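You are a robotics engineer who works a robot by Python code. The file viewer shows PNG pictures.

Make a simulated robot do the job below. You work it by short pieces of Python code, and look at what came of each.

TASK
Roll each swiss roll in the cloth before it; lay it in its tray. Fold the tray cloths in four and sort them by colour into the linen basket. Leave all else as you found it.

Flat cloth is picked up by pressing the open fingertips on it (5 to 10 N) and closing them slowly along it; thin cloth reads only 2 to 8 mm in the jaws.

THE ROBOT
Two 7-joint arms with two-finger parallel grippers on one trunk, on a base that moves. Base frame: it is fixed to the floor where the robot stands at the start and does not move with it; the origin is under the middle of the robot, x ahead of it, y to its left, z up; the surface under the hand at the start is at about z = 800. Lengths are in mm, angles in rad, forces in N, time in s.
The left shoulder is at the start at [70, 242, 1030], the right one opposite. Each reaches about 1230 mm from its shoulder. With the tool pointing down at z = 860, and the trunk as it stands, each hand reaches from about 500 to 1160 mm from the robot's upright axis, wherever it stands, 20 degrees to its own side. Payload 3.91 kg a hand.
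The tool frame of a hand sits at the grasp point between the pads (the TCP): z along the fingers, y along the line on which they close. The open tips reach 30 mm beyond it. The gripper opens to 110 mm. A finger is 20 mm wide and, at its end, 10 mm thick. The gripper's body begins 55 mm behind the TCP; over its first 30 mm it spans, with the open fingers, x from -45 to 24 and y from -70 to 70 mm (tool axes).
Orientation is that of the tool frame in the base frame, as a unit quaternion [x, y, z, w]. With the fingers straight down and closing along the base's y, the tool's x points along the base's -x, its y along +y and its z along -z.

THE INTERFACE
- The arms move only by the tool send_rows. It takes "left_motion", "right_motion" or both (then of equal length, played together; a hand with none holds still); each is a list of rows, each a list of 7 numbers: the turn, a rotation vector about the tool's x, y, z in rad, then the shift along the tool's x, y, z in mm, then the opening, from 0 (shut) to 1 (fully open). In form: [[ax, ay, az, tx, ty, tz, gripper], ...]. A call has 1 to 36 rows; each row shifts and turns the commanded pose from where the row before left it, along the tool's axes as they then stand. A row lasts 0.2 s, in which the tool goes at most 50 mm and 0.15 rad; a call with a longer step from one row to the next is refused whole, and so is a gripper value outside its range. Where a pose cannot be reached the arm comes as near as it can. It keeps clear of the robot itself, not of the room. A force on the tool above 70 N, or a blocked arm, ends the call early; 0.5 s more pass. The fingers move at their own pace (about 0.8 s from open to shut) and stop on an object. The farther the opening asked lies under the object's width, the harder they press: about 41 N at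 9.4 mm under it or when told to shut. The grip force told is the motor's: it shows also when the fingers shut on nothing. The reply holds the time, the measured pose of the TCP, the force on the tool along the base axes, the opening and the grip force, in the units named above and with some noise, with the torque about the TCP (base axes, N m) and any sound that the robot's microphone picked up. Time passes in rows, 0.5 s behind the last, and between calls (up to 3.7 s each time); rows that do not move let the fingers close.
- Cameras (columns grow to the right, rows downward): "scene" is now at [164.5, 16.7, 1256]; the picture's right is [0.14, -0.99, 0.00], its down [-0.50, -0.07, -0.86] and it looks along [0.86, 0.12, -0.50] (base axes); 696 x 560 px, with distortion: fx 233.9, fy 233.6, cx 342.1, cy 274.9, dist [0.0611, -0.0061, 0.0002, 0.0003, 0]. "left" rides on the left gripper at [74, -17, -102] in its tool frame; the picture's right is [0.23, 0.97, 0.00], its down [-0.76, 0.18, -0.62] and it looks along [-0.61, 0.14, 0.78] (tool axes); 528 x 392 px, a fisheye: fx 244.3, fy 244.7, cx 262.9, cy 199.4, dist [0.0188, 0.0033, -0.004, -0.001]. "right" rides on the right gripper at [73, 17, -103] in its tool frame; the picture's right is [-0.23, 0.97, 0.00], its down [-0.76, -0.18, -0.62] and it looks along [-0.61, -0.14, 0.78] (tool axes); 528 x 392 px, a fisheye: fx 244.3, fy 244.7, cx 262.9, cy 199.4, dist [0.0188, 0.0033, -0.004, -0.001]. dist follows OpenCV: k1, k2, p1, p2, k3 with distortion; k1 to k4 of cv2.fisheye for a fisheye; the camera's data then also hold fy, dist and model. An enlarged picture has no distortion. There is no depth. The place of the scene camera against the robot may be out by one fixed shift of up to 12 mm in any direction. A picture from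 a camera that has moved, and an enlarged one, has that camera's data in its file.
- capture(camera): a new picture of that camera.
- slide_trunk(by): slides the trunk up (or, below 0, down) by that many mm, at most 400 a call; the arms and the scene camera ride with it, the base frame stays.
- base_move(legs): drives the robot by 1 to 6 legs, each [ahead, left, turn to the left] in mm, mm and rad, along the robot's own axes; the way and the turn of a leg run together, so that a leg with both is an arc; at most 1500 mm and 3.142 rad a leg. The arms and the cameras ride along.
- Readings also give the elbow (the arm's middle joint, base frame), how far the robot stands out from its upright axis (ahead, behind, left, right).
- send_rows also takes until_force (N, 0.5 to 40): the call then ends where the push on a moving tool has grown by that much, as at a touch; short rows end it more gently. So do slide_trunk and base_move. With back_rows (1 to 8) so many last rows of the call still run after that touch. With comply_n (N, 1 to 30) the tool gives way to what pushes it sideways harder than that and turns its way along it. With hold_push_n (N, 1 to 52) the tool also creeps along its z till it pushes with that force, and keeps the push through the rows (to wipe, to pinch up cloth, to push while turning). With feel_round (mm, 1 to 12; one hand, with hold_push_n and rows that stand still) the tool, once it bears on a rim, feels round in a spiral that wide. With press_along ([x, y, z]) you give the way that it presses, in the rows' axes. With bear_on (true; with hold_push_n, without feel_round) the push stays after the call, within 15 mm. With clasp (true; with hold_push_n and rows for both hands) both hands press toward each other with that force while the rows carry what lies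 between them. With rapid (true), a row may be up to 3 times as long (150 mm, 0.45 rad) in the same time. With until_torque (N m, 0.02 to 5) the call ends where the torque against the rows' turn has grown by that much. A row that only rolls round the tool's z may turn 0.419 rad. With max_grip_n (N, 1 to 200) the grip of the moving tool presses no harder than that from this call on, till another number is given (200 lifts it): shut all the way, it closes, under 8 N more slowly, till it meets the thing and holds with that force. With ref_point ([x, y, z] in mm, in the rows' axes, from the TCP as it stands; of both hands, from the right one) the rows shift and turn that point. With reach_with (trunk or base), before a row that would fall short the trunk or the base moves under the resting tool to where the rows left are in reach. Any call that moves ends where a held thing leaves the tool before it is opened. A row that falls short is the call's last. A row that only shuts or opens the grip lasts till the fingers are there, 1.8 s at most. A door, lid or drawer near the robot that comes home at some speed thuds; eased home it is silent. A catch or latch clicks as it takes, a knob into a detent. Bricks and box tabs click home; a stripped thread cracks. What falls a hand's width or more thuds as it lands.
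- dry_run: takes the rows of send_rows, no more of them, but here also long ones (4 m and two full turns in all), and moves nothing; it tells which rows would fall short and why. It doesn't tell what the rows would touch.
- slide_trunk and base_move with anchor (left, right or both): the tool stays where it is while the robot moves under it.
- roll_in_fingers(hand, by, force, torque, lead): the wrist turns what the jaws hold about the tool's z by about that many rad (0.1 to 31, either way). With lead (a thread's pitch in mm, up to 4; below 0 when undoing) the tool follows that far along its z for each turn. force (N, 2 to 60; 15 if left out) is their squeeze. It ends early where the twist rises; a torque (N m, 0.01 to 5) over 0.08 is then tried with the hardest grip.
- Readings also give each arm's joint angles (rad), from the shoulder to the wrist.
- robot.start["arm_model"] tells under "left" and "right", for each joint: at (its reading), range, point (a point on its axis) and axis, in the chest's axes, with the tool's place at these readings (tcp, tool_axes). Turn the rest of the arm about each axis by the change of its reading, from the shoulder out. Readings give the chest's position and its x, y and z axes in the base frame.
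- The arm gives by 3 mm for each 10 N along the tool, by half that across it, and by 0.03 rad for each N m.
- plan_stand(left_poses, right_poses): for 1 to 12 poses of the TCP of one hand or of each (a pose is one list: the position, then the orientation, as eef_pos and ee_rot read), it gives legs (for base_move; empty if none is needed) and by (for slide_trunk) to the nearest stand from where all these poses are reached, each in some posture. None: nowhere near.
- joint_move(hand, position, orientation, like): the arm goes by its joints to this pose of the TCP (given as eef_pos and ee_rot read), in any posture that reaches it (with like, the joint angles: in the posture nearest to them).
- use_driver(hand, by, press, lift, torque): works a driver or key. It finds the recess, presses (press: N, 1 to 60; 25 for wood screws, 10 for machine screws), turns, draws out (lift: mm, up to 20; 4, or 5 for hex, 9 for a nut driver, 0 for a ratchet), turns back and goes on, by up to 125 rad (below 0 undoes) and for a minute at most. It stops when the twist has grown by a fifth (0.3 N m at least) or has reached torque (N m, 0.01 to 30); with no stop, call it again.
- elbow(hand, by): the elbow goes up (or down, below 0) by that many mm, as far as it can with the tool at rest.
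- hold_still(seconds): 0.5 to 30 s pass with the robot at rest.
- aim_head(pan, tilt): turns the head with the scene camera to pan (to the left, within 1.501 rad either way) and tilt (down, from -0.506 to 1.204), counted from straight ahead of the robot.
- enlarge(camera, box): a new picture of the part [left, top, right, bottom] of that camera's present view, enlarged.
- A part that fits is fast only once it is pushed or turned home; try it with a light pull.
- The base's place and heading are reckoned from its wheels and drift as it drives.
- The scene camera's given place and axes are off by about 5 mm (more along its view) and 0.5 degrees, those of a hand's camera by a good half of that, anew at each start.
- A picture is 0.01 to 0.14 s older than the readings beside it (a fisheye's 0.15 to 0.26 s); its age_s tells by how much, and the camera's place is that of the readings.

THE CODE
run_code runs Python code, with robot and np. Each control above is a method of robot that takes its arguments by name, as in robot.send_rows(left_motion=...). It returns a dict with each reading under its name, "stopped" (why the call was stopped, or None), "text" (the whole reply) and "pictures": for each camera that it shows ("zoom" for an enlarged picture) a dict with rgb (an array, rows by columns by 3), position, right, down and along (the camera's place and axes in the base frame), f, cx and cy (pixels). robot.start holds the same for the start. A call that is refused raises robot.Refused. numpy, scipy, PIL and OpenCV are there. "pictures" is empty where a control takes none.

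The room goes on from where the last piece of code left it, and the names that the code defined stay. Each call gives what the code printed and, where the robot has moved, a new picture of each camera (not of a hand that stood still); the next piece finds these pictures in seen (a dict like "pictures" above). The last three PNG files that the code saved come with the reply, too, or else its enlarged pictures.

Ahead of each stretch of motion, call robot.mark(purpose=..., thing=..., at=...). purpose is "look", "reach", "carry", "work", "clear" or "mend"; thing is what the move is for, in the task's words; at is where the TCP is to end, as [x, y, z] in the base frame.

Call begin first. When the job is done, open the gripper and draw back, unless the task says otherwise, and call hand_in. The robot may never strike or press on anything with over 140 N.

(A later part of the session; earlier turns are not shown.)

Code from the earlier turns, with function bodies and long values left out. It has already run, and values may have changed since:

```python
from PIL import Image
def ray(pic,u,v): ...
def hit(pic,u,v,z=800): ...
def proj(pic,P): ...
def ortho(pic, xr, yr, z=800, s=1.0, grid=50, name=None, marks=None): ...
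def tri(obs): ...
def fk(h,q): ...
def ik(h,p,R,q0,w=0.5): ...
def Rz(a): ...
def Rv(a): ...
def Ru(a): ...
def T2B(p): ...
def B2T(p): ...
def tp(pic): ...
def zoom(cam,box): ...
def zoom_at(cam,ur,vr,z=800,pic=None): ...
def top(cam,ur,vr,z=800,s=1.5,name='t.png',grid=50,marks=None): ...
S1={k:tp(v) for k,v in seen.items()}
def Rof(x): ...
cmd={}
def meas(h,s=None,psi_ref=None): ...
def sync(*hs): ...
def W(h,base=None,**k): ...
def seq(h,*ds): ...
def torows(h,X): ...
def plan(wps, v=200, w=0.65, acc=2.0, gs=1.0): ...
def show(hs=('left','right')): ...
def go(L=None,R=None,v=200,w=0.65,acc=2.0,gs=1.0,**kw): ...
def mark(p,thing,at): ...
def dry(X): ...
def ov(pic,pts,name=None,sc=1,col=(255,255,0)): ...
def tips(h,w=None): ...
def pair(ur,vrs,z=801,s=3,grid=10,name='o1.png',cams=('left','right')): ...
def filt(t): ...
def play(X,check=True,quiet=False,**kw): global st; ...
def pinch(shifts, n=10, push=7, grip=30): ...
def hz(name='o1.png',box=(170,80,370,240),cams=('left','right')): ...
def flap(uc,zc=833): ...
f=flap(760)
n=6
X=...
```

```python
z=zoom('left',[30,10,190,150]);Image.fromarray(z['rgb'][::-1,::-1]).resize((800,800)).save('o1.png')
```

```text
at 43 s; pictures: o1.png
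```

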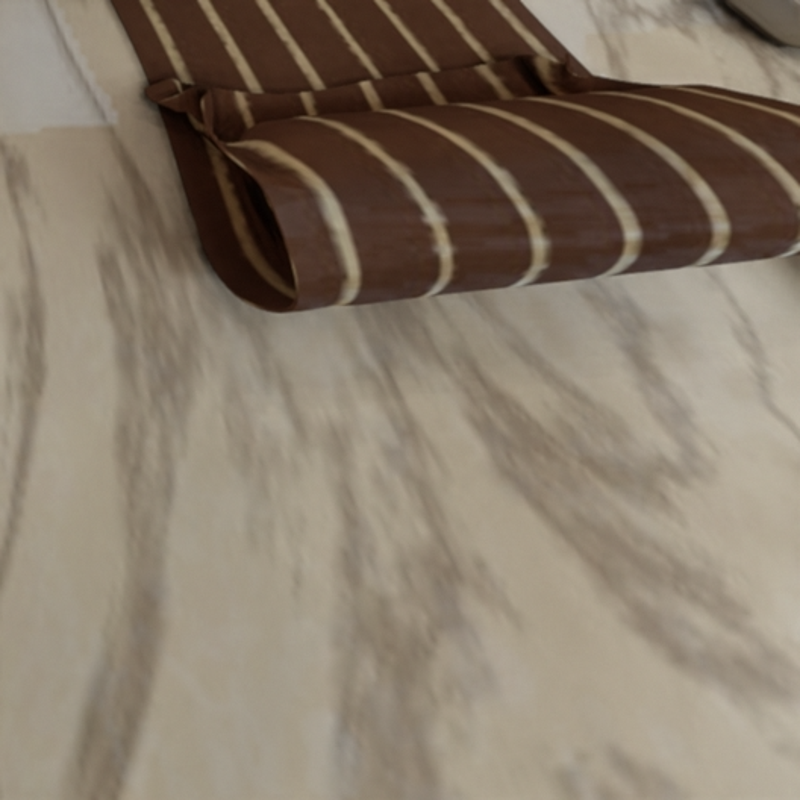

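```python
def rp(h,uc,vc,a,e,o,w,zc=834):
    return W(h,u=uc+(30-e)*np.sin(a)+o*np.cos(a),v=vc,z=zc+(30-e)*np.cos(a)-o*np.sin(a),psi=-np.pi/2,a=a,b=0,g=w/110)
def ease(n):
    k=np.arange(n)+0.5;sp=np.minimum(1,np.minimum(k,n-k)/1.5);return np.cumsum(sp)/sp.sum()
A=0.6
def s_close(h,uc,vc,w=55,zc=834): return [rp(h,uc,vc,-A,4+3*f,5*(1-f),88+(w-88)*g,zc) for f,g in ((0.0,0.5),(0.5,1),(1,1),(1,1),(1,1))]
def s_roll(h,uc,vc,adv,w=55,zc=834,a1=None):
    a1=A if a1 is None else a1
    return [rp(h,uc+adv*f,vc,-A+(a1+A)*f,7,0,w,zc) for f in ease(int(np.ceil((a1+A)/0.145+1.5)))]
def s_back(h,uc,vc,zc=834):
    X=[rp(h,uc,vc,A,7-3*f,-5*f,w,zc) for f,w in ((0,75),(0.5,88),(1,88))]
    for f in ease(10):
        a=A-2*A*f;k=1-(a/A)**2
        X.append(rp(h,uc,vc,a,4-4*k,-5*a/A,88+12*k,zc))
    return X
sync('right')
uc,vc=772,-366
mark('reach','chocolate swiss roll in its cloth',rp('right',uc,vc,-A,7,0,55))
play(plan({'right':[rp('right',uc,vc,-0.4,-35,3,100),rp('right',uc,vc,-A,4,5,88)]},v=120))
sync('right')
mark('work','chocolate swiss roll in its cloth',rp('right',uc+42,vc,A,7,0,55))
play({'right':s_close('right',uc,vc)},max_grip_n=8)
play({'right':s_roll('right',uc,vc,42)})
uc+=42
z=zoom('left',[10,10,190,170]);Image.fromarray(z['rgb'][::-1,::-1]).resize((700,700)).save('o1.png')
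```

```text
t 44.5 rows 7
right [ 763.2 -364.4  857.3] ang [-1.57 -0.61  0.  ] err [ 1.7  1.6 -1. ] w 88.5 gf 0.0 F [0.2 0.1 0.8] q [ 1.15  0.96 -1.66  2.16 -2.64  1.22 -0.14]
t 46.0 rows 5
right [ 759.3 -368.7  852.9] ang [-1.57 -0.6   0.  ] err [ 0.3 -2.7 -0.1] w 69.4 gf 0.2 F [-0.3  0.1 -0.1] q [ 1.14  0.97 -1.66  2.17 -2.65  1.22 -0.14]
t 48.7 rows 10
right [ 828.4 -368.6  854.9] ang [-1.57  0.6  -0.  ] err [ 1.4 -2.6  1.9] w 67.3 gf 8.5 F [0.1 0.1 0.6] q [ 1.26  0.68 -1.6   1.51 -1.36  1.74 -0.74]
at 49 s; pictures: scene, right, o1.png
```

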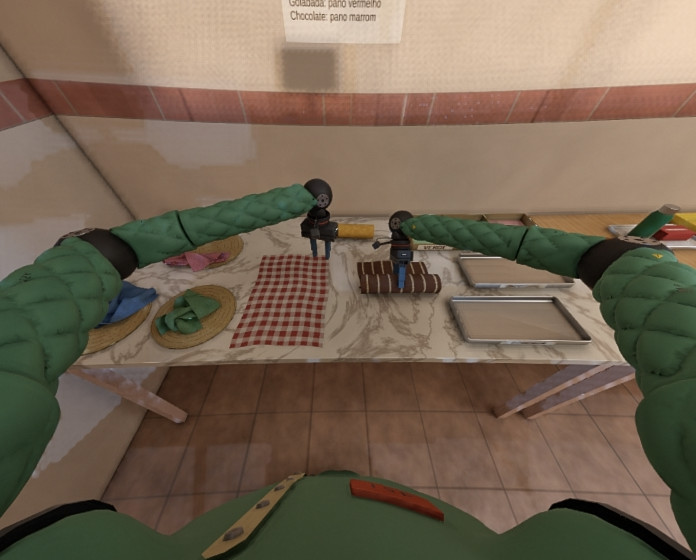

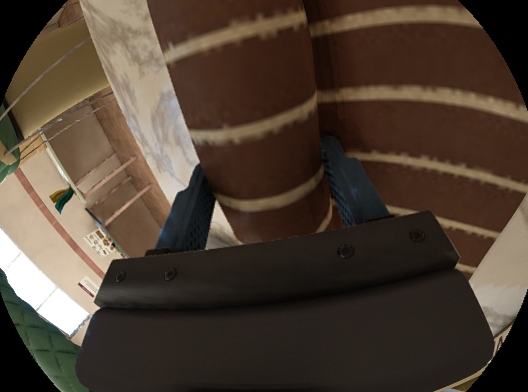

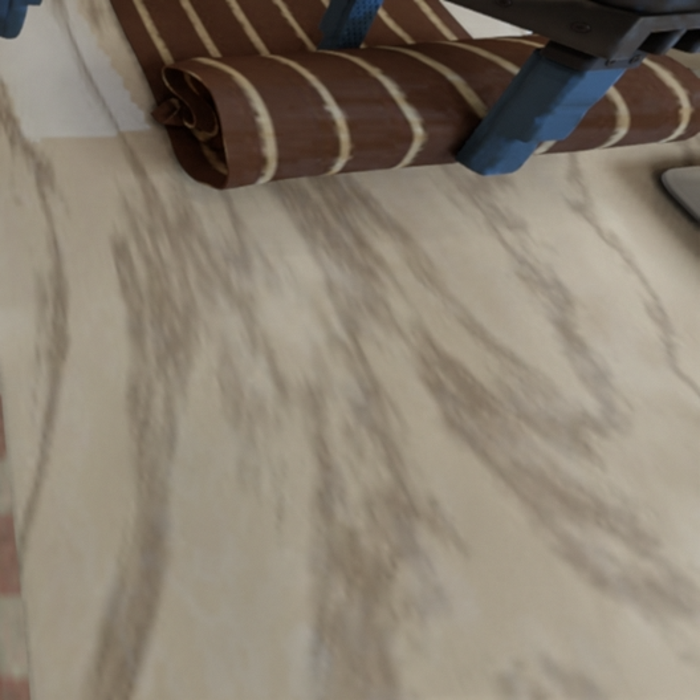

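```python
def rollu(h='right',u0=None,vc=-366,name='o1.png'):
    p=zoom_at(h,(u0-70,u0+70),(vc-30,vc+70),834)
    ortho(p,(u0-70,u0+70),(vc-30,vc+70),834,4,10,name)
play({'right':s_back('right',uc,vc)})
rollu('right',uc,vc)
```

```text
t 51.8 rows 13
right [ 803.1 -368.6  857.7] ang [-1.58 -0.6   0.  ] err [-0.3 -2.6 -0.6] w 89.7 gf 0.1 F [-0.6  0.2  0.3] q [ 1.19  0.93 -1.66  2.09 -2.59  1.18 -0.17]
at 52 s; pictures: scene, right, o1.png
```

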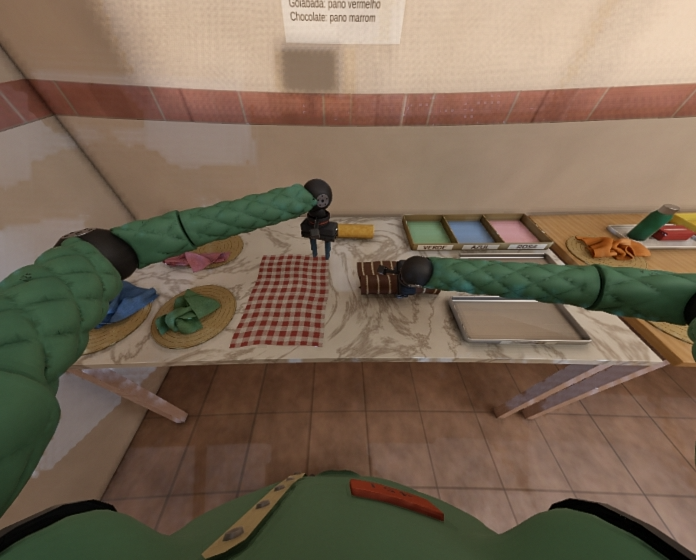

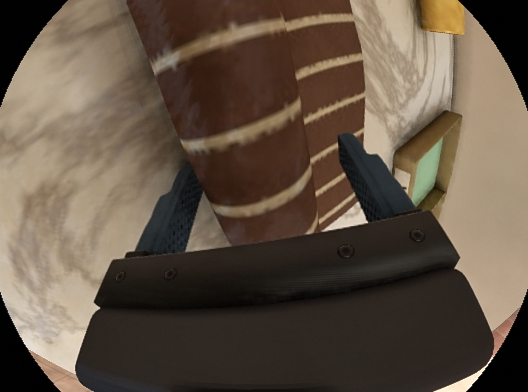

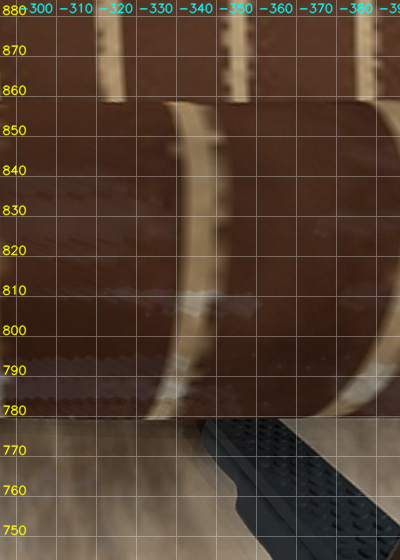

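```python
def s_close(h,uc,vc,w=55,zc=834):
    return [rp(h,uc,vc,-A,5.5,2.5,78,zc),rp(h,uc,vc,-A,7,0,70,zc),rp(h,uc,vc,-A,7,0,w,zc),rp(h,uc,vc,-A,7,0,w,zc)]
mark('work','chocolate swiss roll in its cloth',rp('right',uc+42,vc,A,7,0,55))
play({'right':s_close('right',uc,vc)+s_roll('right',uc,vc,42)},max_grip_n=10);uc+=42
play({'right':s_back('right',uc,vc,835)+s_close('right',uc,vc,zc=835)+s_roll('right',uc,vc,22,zc=835)});uc+=22
z=zoom('left',[0,40,190,220]);Image.fromarray(z['rgb'][::-1,::-1]).resize((700,700)).save('o1.png')
```

```text
t 56.6 rows 14
right [ 868.9 -368.1  852. ] ang [-1.57  0.6   0.  ] err [-0.1 -2.1 -1. ] w 66.9 gf 9.0 F [-0.3  0.2 -2.6] q [ 1.3   0.63 -1.63  1.39 -1.35  1.74 -0.81]
t 64.2 rows 27
right [ 889.7 -368.5  855. ] ang [-1.57  0.6  -0.  ] err [-1.3 -2.5  1. ] w 68.3 gf 12.6 F [ 0.7 -0.4 -0.6] q [ 1.31  0.59 -1.64  1.32 -1.34  1.75 -0.84]
at 64 s; pictures: scene, right, o1.png
```

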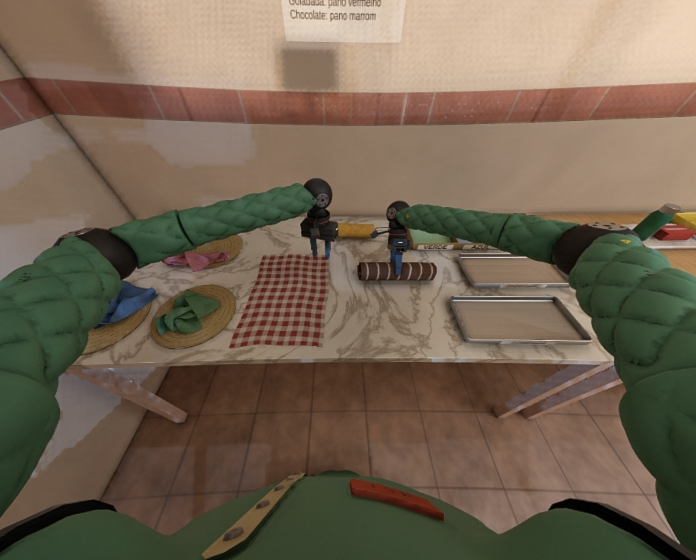

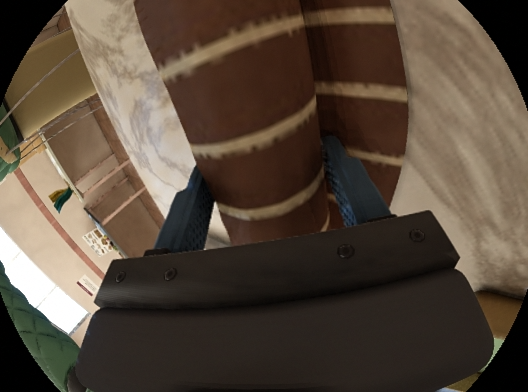

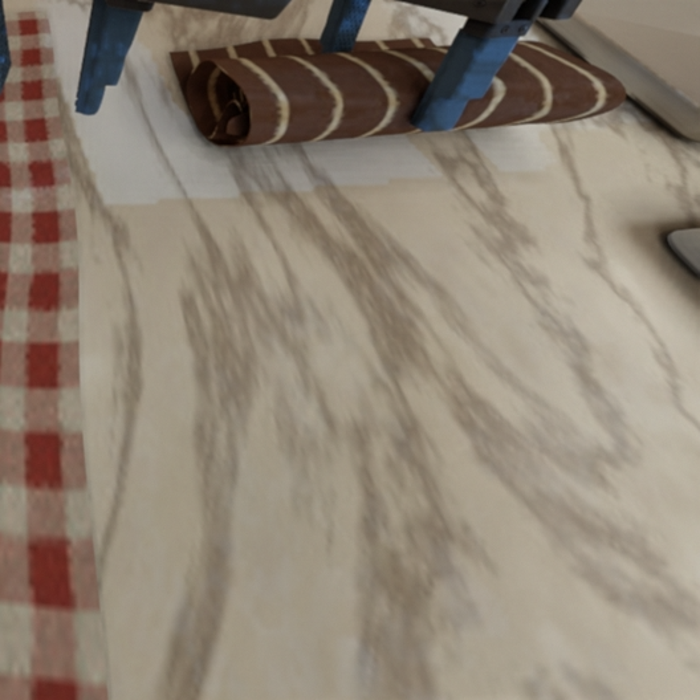

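```python
ps=pair((860,1060),[(-440,-260)],z=801,grid=20,cams=('right',))
zt=top('scene',(560,1080),(-1060,-480),z=825,s=1.5,name='o2.png')
ortho(S1['right'],(560,1080),(-1060,-480),825,1.5,50,'o3.png');
```

```text
at 64 s; pictures: o1.png, o2.png, o3.png
```

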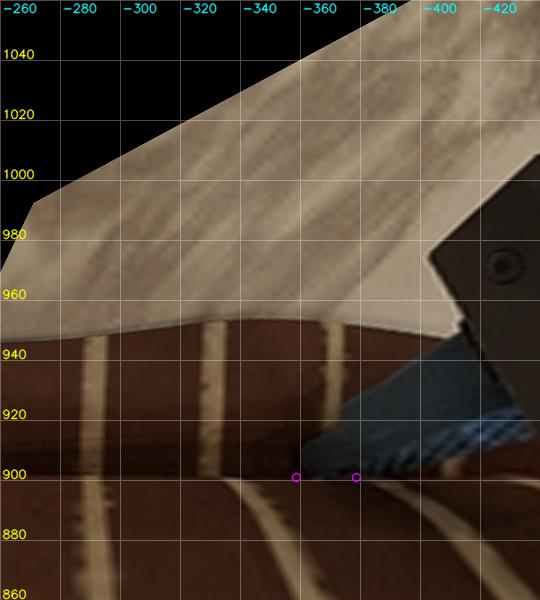

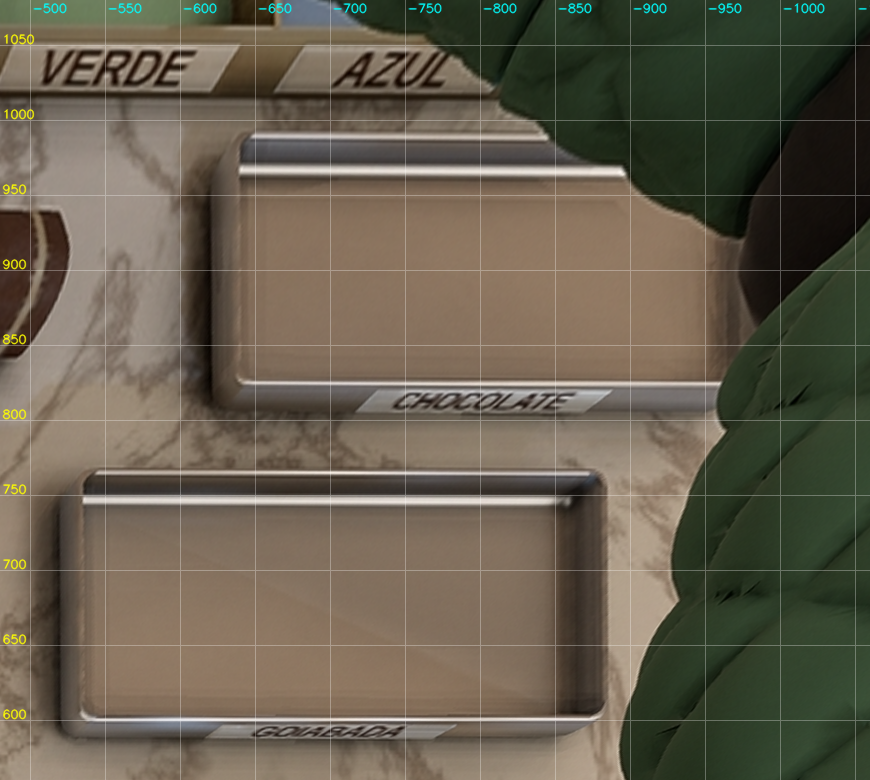

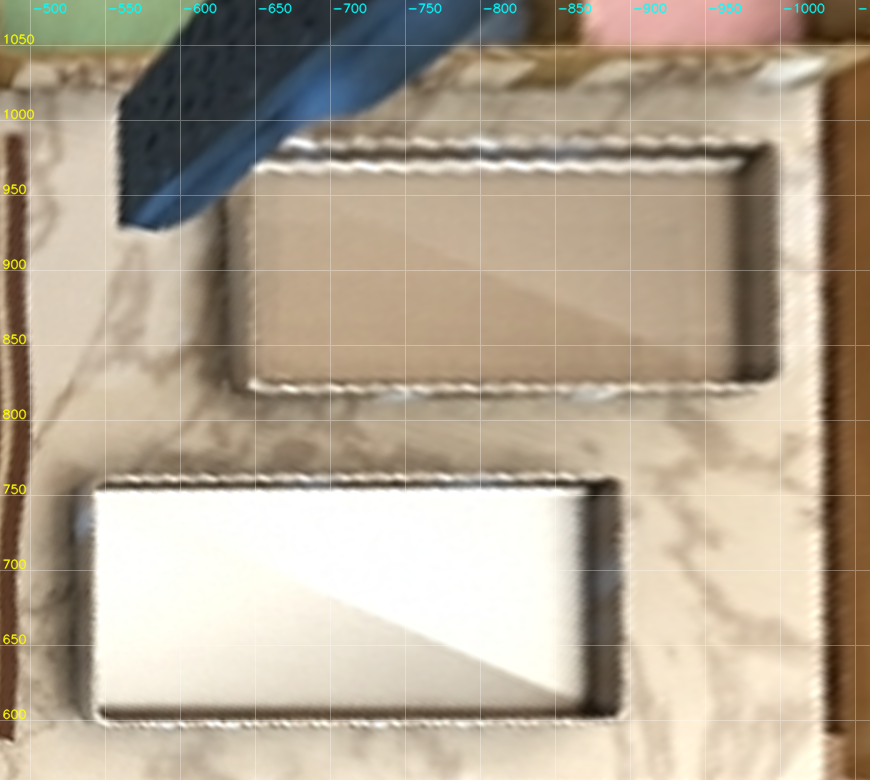

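```python
play({'right':s_back('right',uc,vc,836)+s_close('right',uc,vc,zc=836)+s_roll('right',uc,vc,30,zc=836)});uc+=30
ps=pair((860,1060),[(-440,-260)],z=801,grid=20,cams=('right',))
z=zoom('left',[0,60,190,240]);Image.fromarray(z['rgb'][::-1,::-1]).resize((700,700)).save('o2.png')
```

```text
t 71.5 rows 27
right [ 920.4 -368.9  855. ] ang [-1.57  0.59  0.  ] err [-0.6 -2.9  0. ] w 67.1 gf 9.0 F [ 0.7  0.3 -1.2] q [ 1.33  0.55 -1.67  1.22 -1.33  1.75 -0.9 ]
at 71 s; pictures: scene, right, o1.png, o2.png
```

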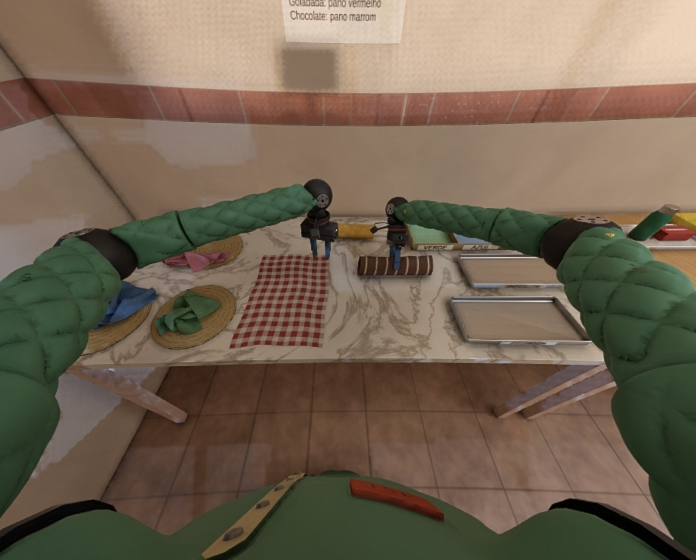

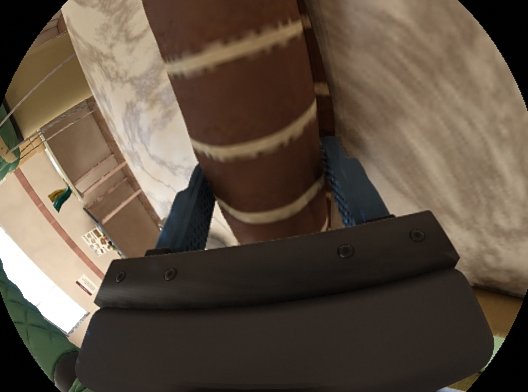

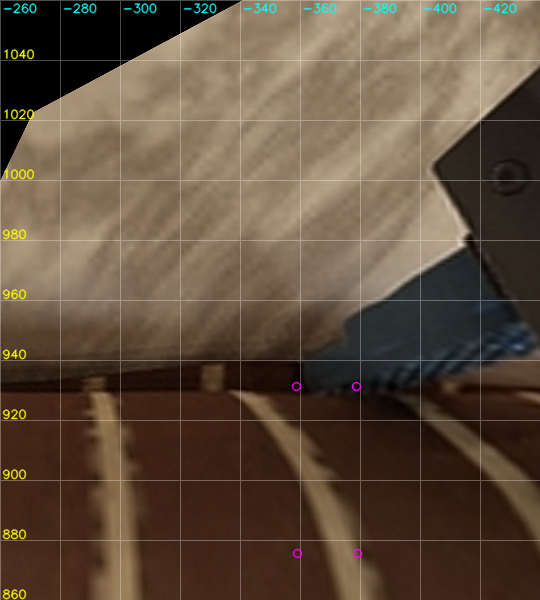

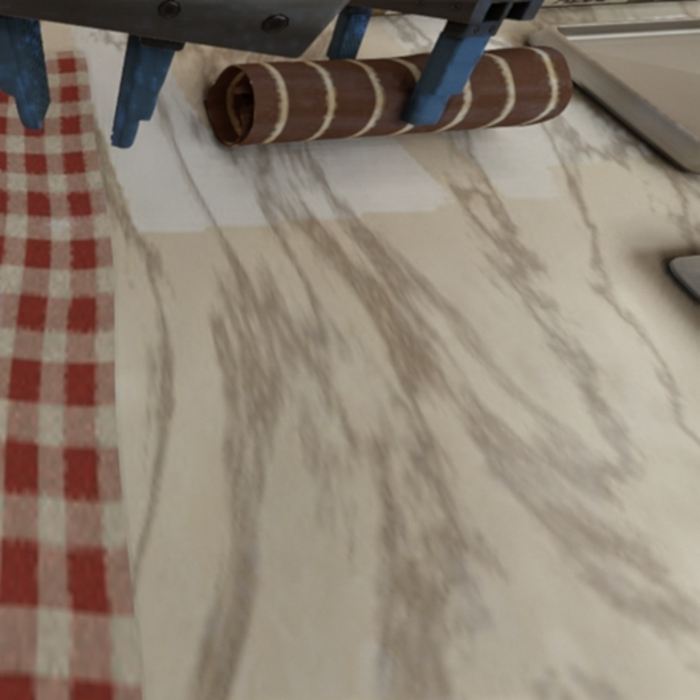

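```python
def regrip(h,uc,vc,zc=836,a2=-0.4,e2=14):
    X=[rp(h,uc,vc,A,7-3*f,-5*f,w,zc) for f,w in ((0,75),(0.5,88),(1,88))]
    for f in ease(9):
        a=A+(a2-A)*f;k=4*f*(1-f)
        X.append(rp(h,uc,vc,a,4+(e2-2-4)*f**2,-5+9*f,88+10*k,zc))
    X+=[rp(h,uc,vc,a2,e2-1,2,78,zc),rp(h,uc,vc,a2,e2,0,70,zc),rp(h,uc,vc,a2,e2,0,55,zc),rp(h,uc,vc,a2,e2,0,55,zc)]
    return X
play({'right':regrip('right',uc,vc)},max_grip_n=12)
mark('carry','chocolate swiss roll in its cloth',[903,-820,855])
h='right'
X=plan({h:[rp(h,uc+6,vc,-0.2,14,0,55,856),rp(h,uc+15,vc-70,0.05,14,0,55,908),rp(h,932,-750,0.15,14,0,55,912),rp(h,935,-817,0.15,14,0,55,890)]},v=170)
play(X)
ps=pair((790,1020),[(-1030,-600)],z=825,s=2,grid=20,cams=('scene',))
```

```text
t 76.5 rows 16
right [ 901.4 -369.   851.3] ang [-1.57 -0.4  -0.  ] err [-0.4 -3.   0.6] w 67.4 gf 11.4 F [-0.3  0.9 -0.4] q [ 1.33  0.81 -1.72  1.8  -2.21  1.11 -0.39]
t 80.7 rows 18
right [ 936.5 -818.6  908.4] ang [-1.57  0.14 -0.  ] err [-0.9 -1.6  2.6] w 67.6 gf 12.5 F [-0.7 -0.4 -2.5] q [ 1.41  1.02 -1.67  1.14 -1.54  1.46 -1.46]
at 81 s; pictures: scene, right, o1.png
```

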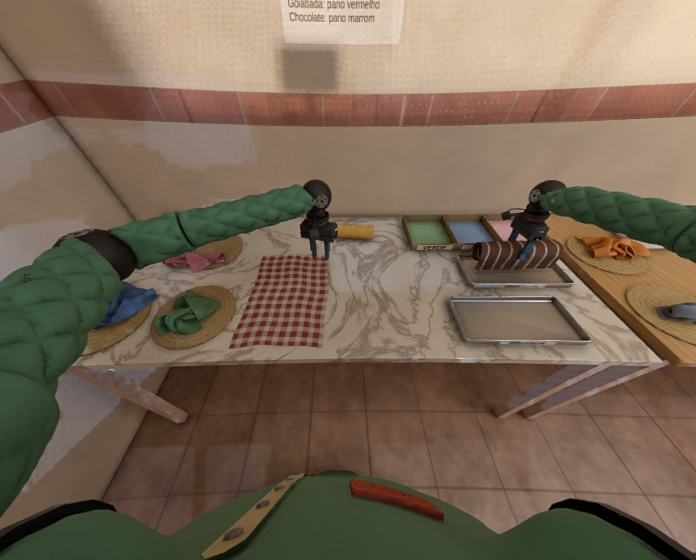

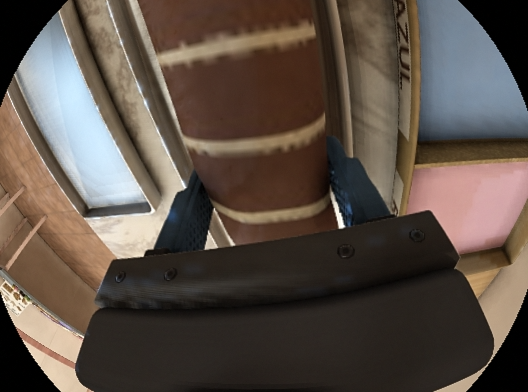

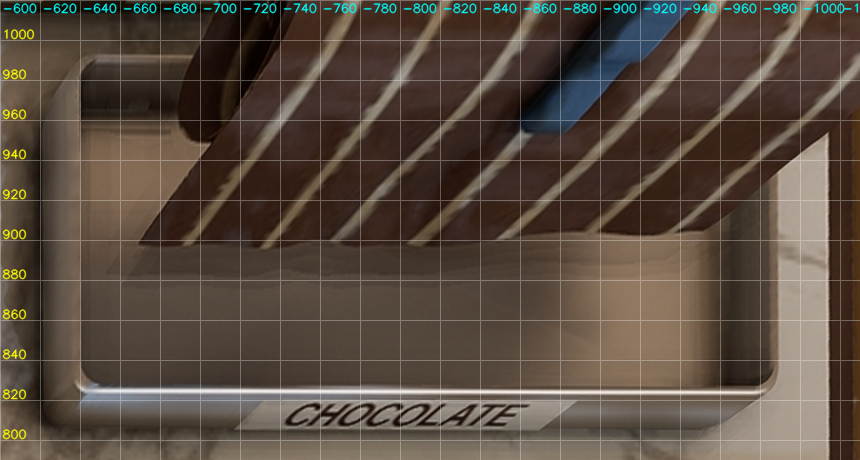

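```python
sync('right')
play(plan({h:[rp(h,934,-820,0.15,14,0,55,867),rp(h,916,-820,0.12,14,0,55,853),rp(h,897,-820,0.1,14,0,55,845)]},v=70))
play({h:[W(h,dz=-2*k) for k in range(1,8)]},until_force=2.5)
z=zoom('scene',[450,225,590,300]);Image.fromarray(z['rgb']).save('o1.png')
```

```text
t 82.7 rows 8
right [ 898.6 -819.2  860.3] ang [-1.57  0.11  0.01] err [-0.   0.8 -0.6] w 67.5 gf 13.0 F [ 0.1 -0.3  0.2] q [ 1.34  1.08 -1.66  1.23 -1.56  1.35 -1.43]
  >> stopped in row 3 (right hand): the force on the tool changed by as much as was asked; the commanded pose now lies on the row's line, as far along as the tool got
STOPPED stopped in row 3 (right hand): the force on the tool changed by as much as was asked; the commanded pose now lies on the row's line, as far along as the tool got
t 83.7 rows 7
right [ 899.2 -820.8  859.2] ang [-1.57  0.11  0.01] err [0. 0. 0.] w 67.5 gf 12.4 F [ 1.4  1.  -0.8] q [ 1.34  1.08 -1.66  1.23 -1.56  1.35 -1.43]
at 84 s; pictures: scene, right, o1.png
```

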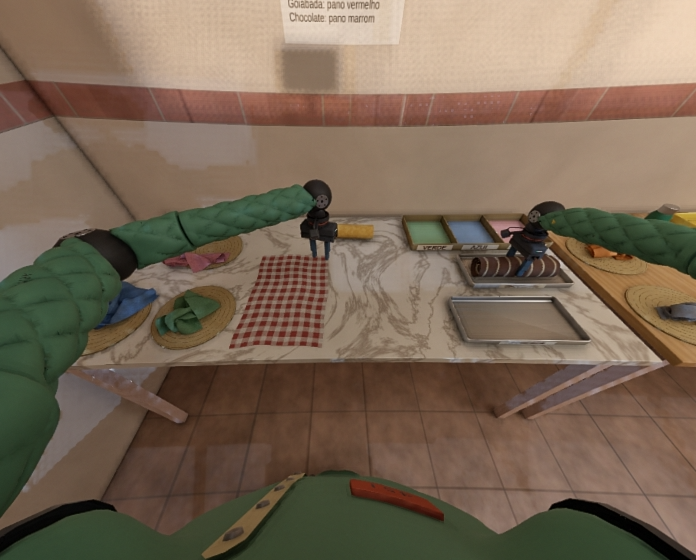

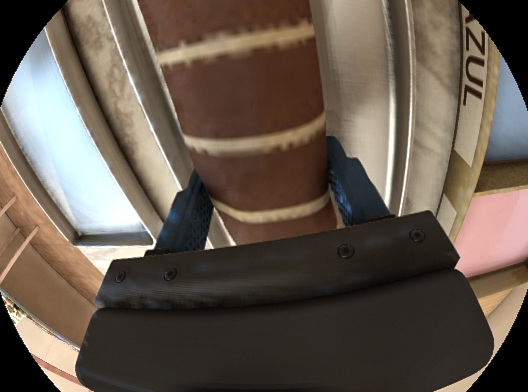

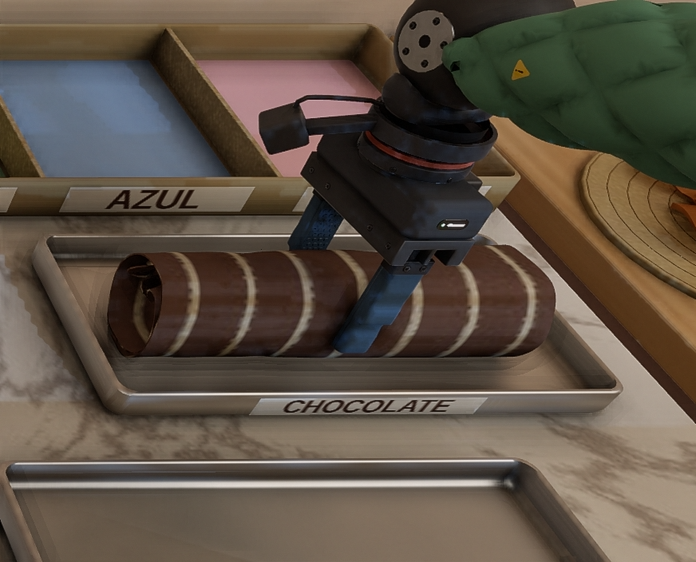

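```python
mark('clear','chocolate swiss roll in its cloth',[905,-820,930])
play({h:[W(h,g=g) for g in (0.64,0.7,0.78,0.85)]},check=False,quiet=True)
mark('reach','goiabada swiss roll',[1138,-208,845])
ay=-0.3
def ypose(d,g): return dict(u=1143+d*np.sin(ay),v=-208,z=832+d*np.cos(ay),psi=-np.pi/2-0.05,a=ay,b=0,g=g)
go(R=[dict(du=5,dz=65),dict(u=980,v=-600,z=965,a=-0.1),dict(u=1090,v=-280,z=950,a=-0.3),ypose(90,0.87)],
   L=[dict(du=-10,dv=20),dict(u=780,v=60,z=960),dict(u=680,v=250,psi=0,a=0),dict(u=660,v=280,g=0.4)],v=210)
z=zoom('scene',[450,225,590,300]);Image.fromarray(z['rgb']).save('o2.png')
ps=pair((1080,1220),[(-330,-90)],z=832,s=3,grid=20,cams=('right',));print(ps[0]['position'])
```

```text
t 91.5 rows 20
left [658.1 280.4 952. ] ang [-0.   -0.   -0.01] err [-1.9  0.4 -8. ] w 44.0 gf 0.1 F [0.4 0.7 0.7] q [ 1.04  1.38 -1.3   2.2   1.34 -1.42  0.83]
right [1116.9 -208.1  917. ] ang [-1.62 -0.31 -0.01] err [ 0.5 -0.1 -1. ] w 95.8 gf 0.1 F [-0.2  0.5  0.5] q [ 1.4   0.32 -1.63  1.09 -1.91  1.18 -0.67]
[1106.3 -133.9 1018.9]
at 91 s; pictures: scene, right, left, o2.png, o1.png
```

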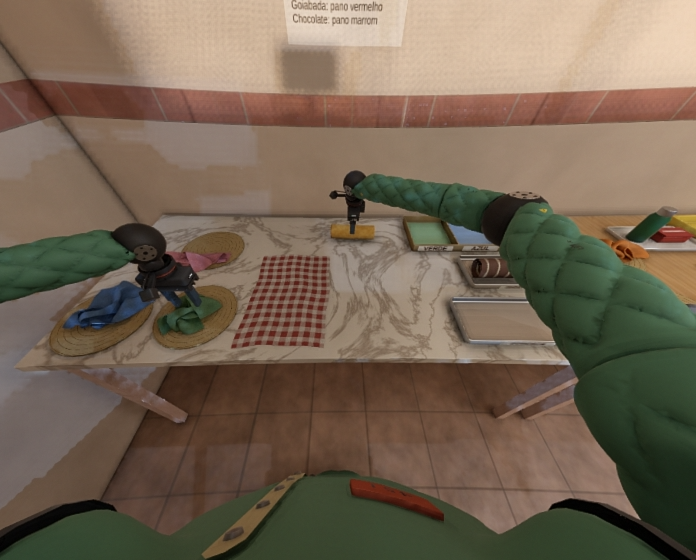

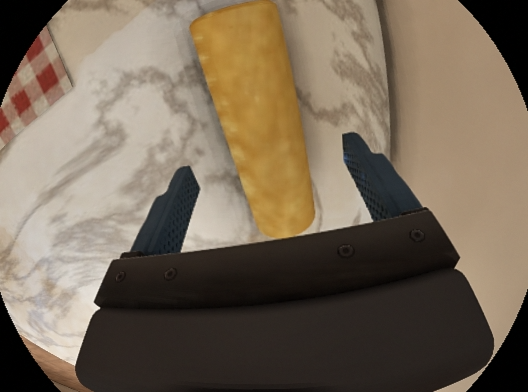

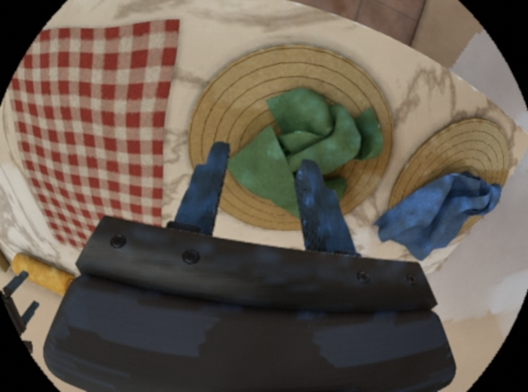

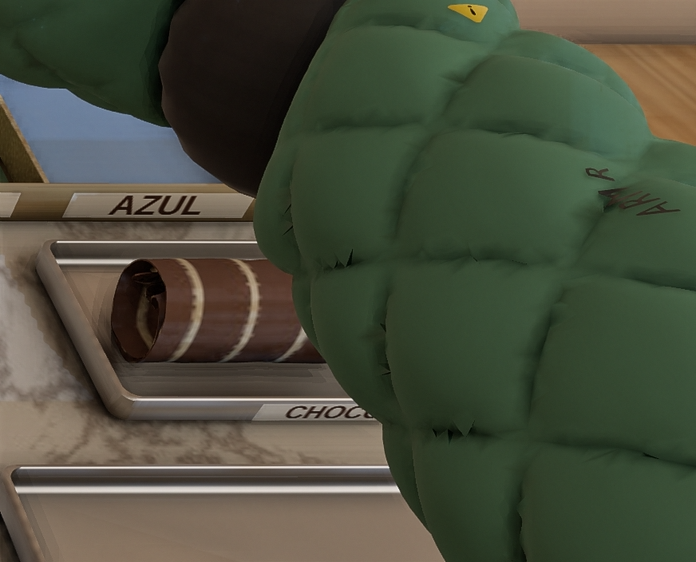

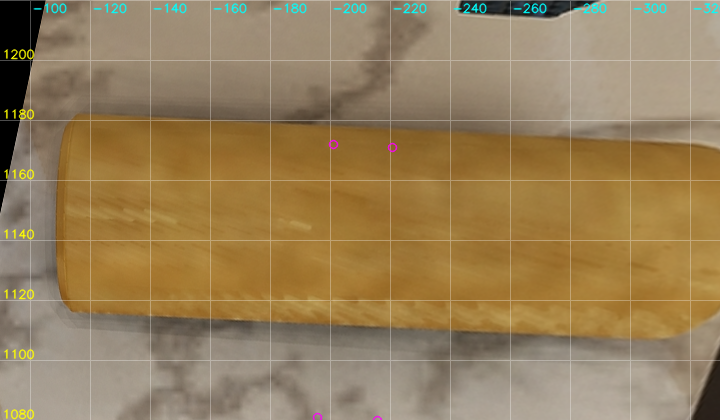

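```python
pl=zoom_at('left',(560,820),(-130,220),801);ortho(pl,(560,820),(-130,220),801,2.5,20,'o1.png')
sync()
play(plan({h:[rp(h,1144,-209,ay,12,2,86,832)+np.array([0,0,0,-0.05,0,0,0])]},v=110),quiet=True)
play({h:[W(h,g=0.6),W(h,g=0.4)]},check=False,max_grip_n=8)
```

```text
t 95.6 rows 2
right [1141.4 -207.8  850.1] ang [-1.62 -0.3  -0.  ] err [0.8 1.2 0.3] w 58.0 gf 4.9 F [ 1.9 -0.4  1.4] q [ 1.33  0.24 -1.63  0.91 -1.89  1.11 -0.77]
at 96 s; pictures: scene, right, o1.png
```

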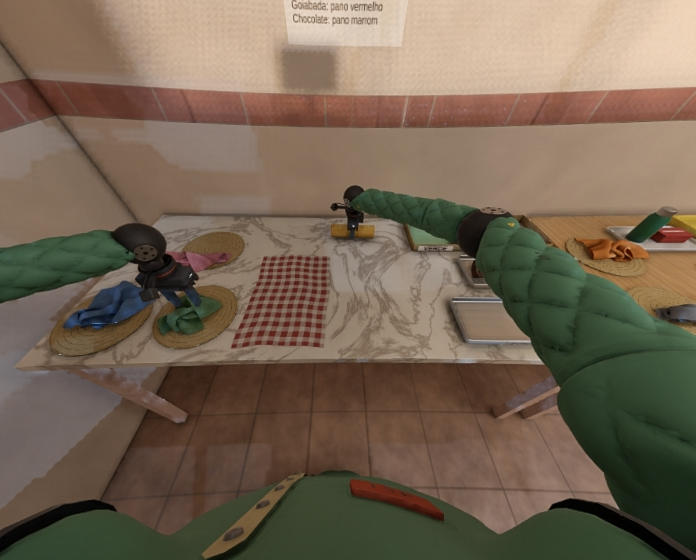

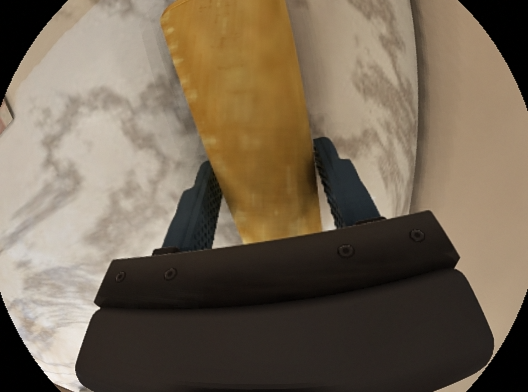

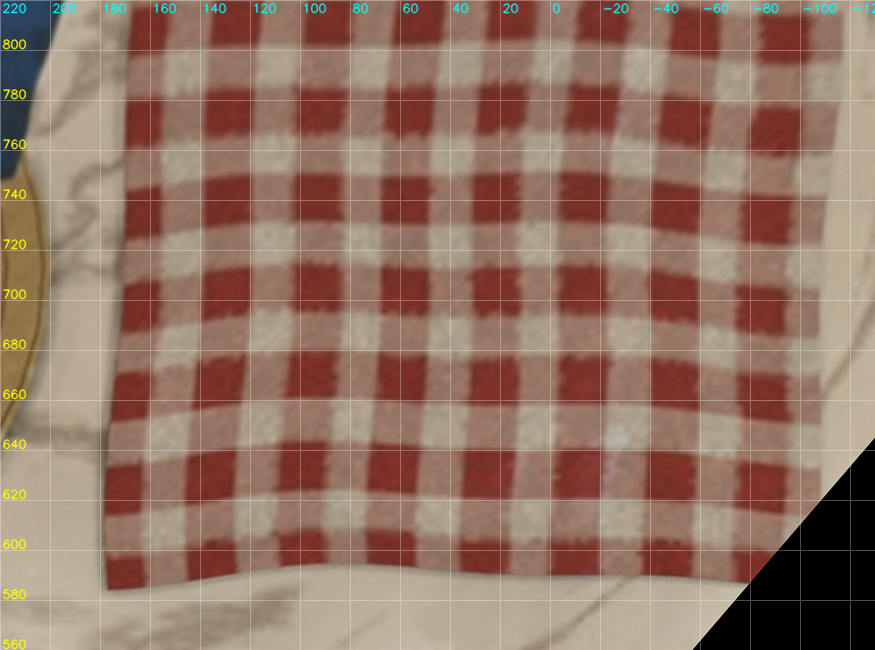

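```python
mark('carry','goiabada swiss roll',[746,31,851])
P=lambda u,v,a,zc,dp=0: rp(h,u,v,a,12,0,44,zc)+np.array([0,0,0,dp,0,0,0])
play(plan({h:[P(1140,-206,-0.3,858,-0.05),P(980,-90,-0.2,885,-0.03),P(770,22,0,872),P(747,31,0,842)]},v=180),max_grip_n=10)
sync(h)
play(plan({h:[P(746,31,0,833)]},v=30,acc=1))
```

```text
t 99.1 rows 16
right [745.7  30.8 861.8] ang [-1.57  0.   -0.  ] err [-1.3 -0.2  1.8] w 51.2 gf 7.4 F [ 0.6 -0.1 -2.8] q [ 1.3   0.2  -1.68  1.69 -1.86  1.44 -0.05]
t 100.2 rows 3
right [745.9  31.6 853.4] ang [-1.57  0.   -0.  ] err [-0.1  0.6  2.4] w 51.0 gf 8.3 F [-1.   0.6  6.9] q [ 1.29  0.2  -1.69  1.68 -1.87  1.44 -0.06]
at 100 s; pictures: scene, right
```

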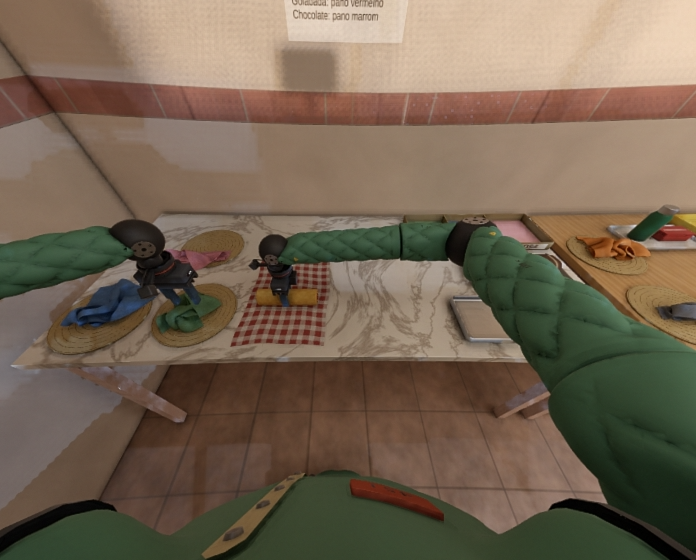

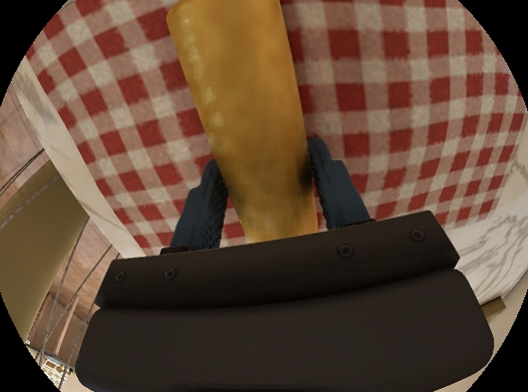

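```python
mark('clear','goiabada swiss roll',[746,31,910])
play({h:[W(h,dz=dz,g=g) for dz,g in ((3,0.5),(4,0.58),(4,0.68),(4,0.8))]},check=False,quiet=True)
sync()
mark('reach','red cloth',[602,-74,832])
go(R=[dict(z=908),dict(u=670,v=-45,z=912,psi=-0.7,g=0.55),dict(u=602,v=-74,z=860,psi=0,g=0.4)],
   L=[dict(dv=-5),dict(u=620,v=225,z=915),dict(u=604,v=144,z=860,psi=0,a=0,b=0,g=0.4)])
ps=pair((550,690),[(70,210),(-140,0)],grid=20)
zs=top('scene',(680,820),(-130,190),z=833,s=2,grid=20,name='o2.png')
```

```text
t 104.8 rows 16
left [603.7 141.7 859.5] ang [ 0.   -0.    0.01] err [-0.3 -2.3 -0.5] w 44.0 gf 0.1 F [ 0.3 -0.7  0. ] q [ 0.93  1.16 -1.39  2.31  1.1  -1.44  1.16]
right [600.7 -74.3 859.4] ang [ 0.01  0.   -0.  ] err [-1.3 -0.3 -0.6] w 45.8 gf 0.0 F [-0.5  0.1  0.3] q [ 1.39  0.37 -1.87  2.1  -1.92  1.35 -1.36]
at 105 s; pictures: scene, right, left, o1.png, o2.png
```

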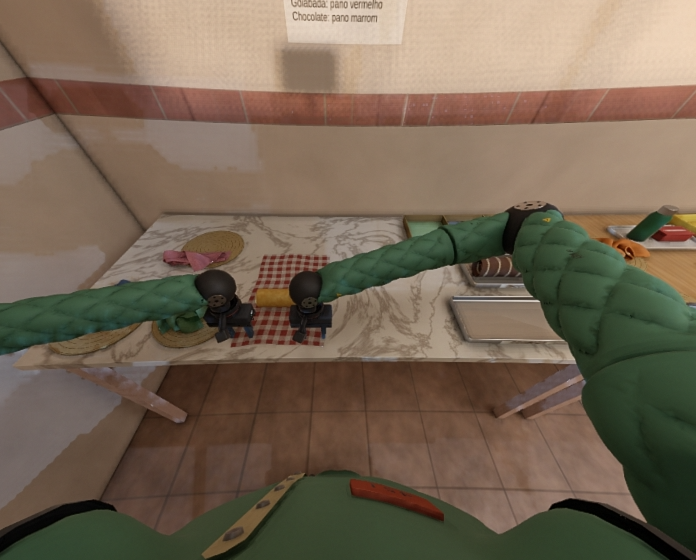

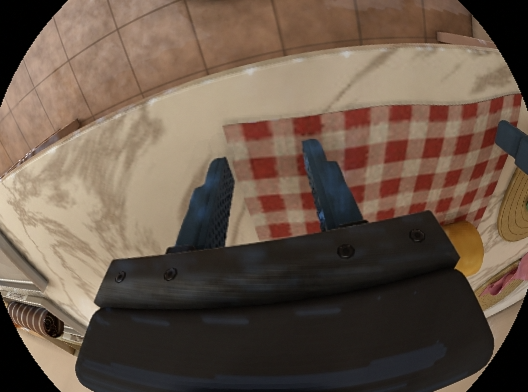

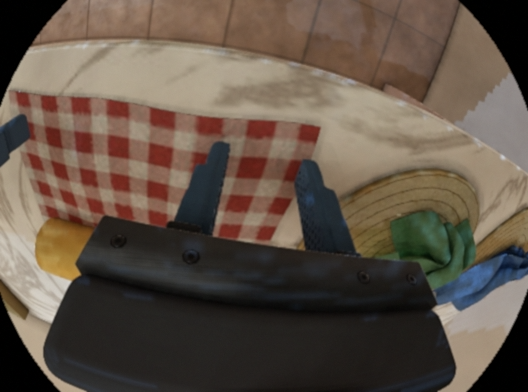

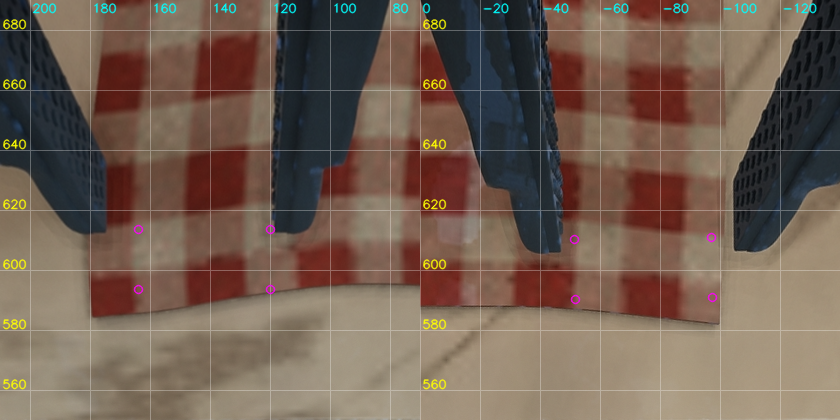

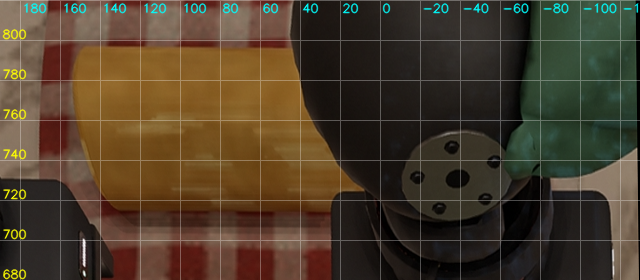

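```python
sync()
go(L=[dict(u=602,v=147,z=834)],R=[dict(u=598,v=-67,z=834)],v=80,acc=1,quiet=True)
play({h:[cmd[h]]*3 for h in ('left','right')},check=False,hold_push_n=7)
sync()
mark('work','red cloth',[598,-52,831])
pinch({'left':(0,-15),'right':(0,15)})
hz()
```

```text
t 107.6 rows 3
left [602.9 145.5 832.7] ang [-0. -0.  0.] err [ 0.9 -1.5 -1.3] w 44.0 gf 0.1 F [-0.5  0.2 10.3] q [ 0.89  1.16 -1.4   2.27  1.06 -1.4   1.14]
right [598.7 -66.6 831. ] ang [0.01 0.   0.  ] err [ 0.7  0.4 -3. ] w 44.0 gf 0.6 F [0.  1.2 9. ] q [ 1.35  0.35 -1.89  2.07 -1.96  1.33 -1.36]
t 110.6 rows 12
left [604.1 131.5 831.2] ang [0. 0. 0.] err [ 1.2  1.  -1.5] w 2.7 gf 24.8 F [0.3 0.8 8.7] q [ 0.89  1.13 -1.4   2.28  1.06 -1.42  1.17]
right [599.4 -52.  831.2] ang [0. 0. 0.] err [ 0.6 -0.4  0.2] w 6.2 gf 29.5 F [ 1.5 -1.1  7.4] q [ 1.35  0.33 -1.88  2.05 -1.95  1.34 -1.35]
at 111 s; pictures: scene, right, left, o1.png
```

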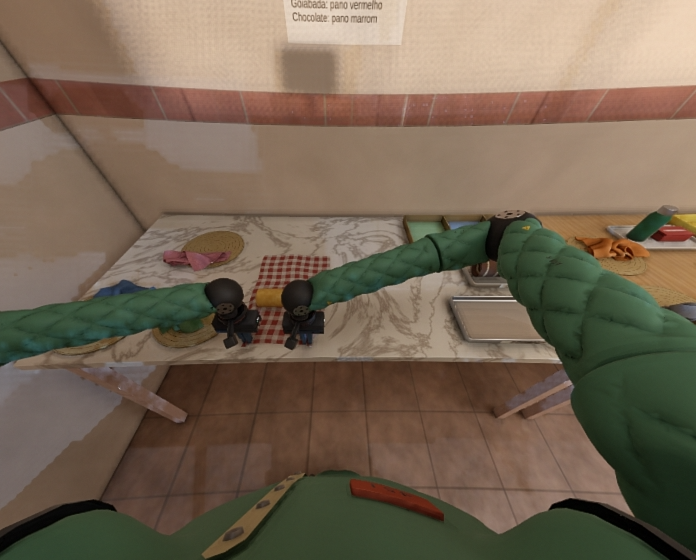

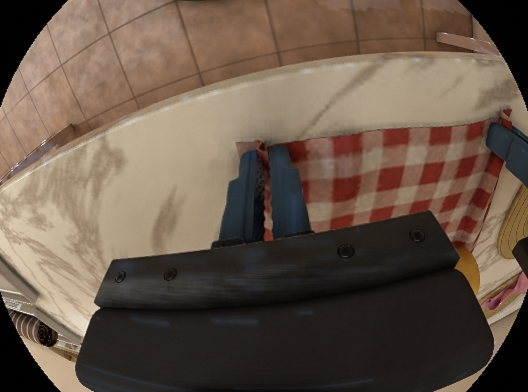

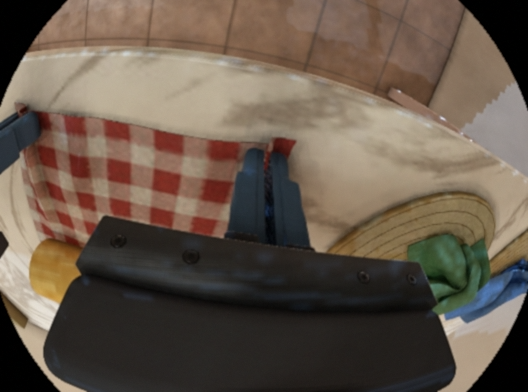

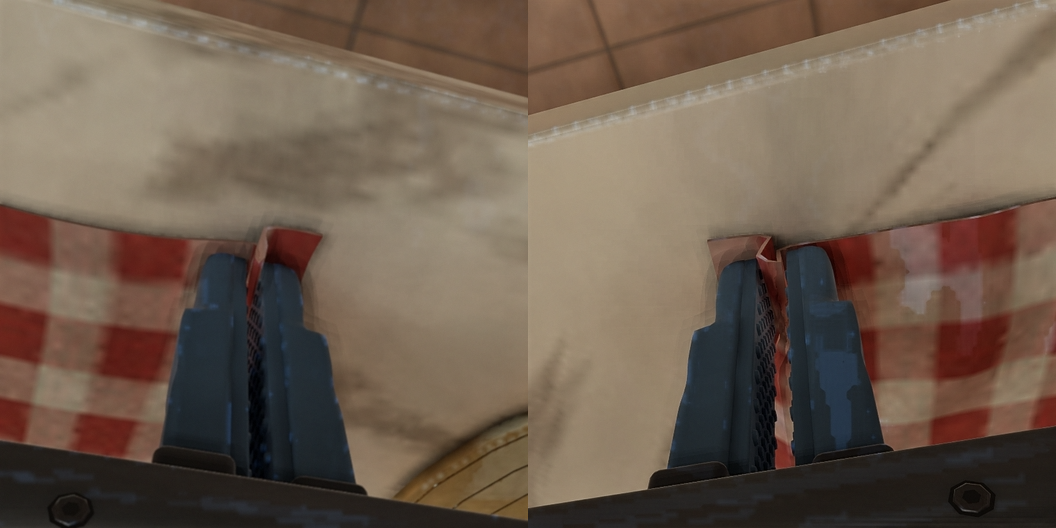

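```python
def flap(uc,zc=833):
    pts=[(-133,5,0.0),(-99,55,0.05),(-33,85,0.15),(24,68,0.28),(47,38,0.38),(49,17,0.4)]
    return [dict(u=uc+x+25*np.sin(a),z=zc+z+25*np.cos(a),a=a,b=0) for x,z,a in pts]
mark('work','red cloth',[809,-52,873])
f=flap(750)
go(L=f,R=f,v=110)
```

```text
t 114.3 rows 16
left [806.9 130.3 871.2] ang [0.   0.4  0.01] err [-1.8 -1.2 -1.8] w 2.7 gf 24.8 F [-0.1  0.5  0.8] q [ 1.09  0.84 -1.33  1.7   1.53 -1.75  0.85]
right [809.  -50.3 869.2] ang [ 0.   0.4 -0. ] err [ 0.2  1.7 -3.8] w 6.1 gf 29.1 F [0.4 0.7 0.8] q [ 1.35  0.27 -1.7   1.47 -1.4   1.51 -1.96]
at 114 s; pictures: scene, right, left
```

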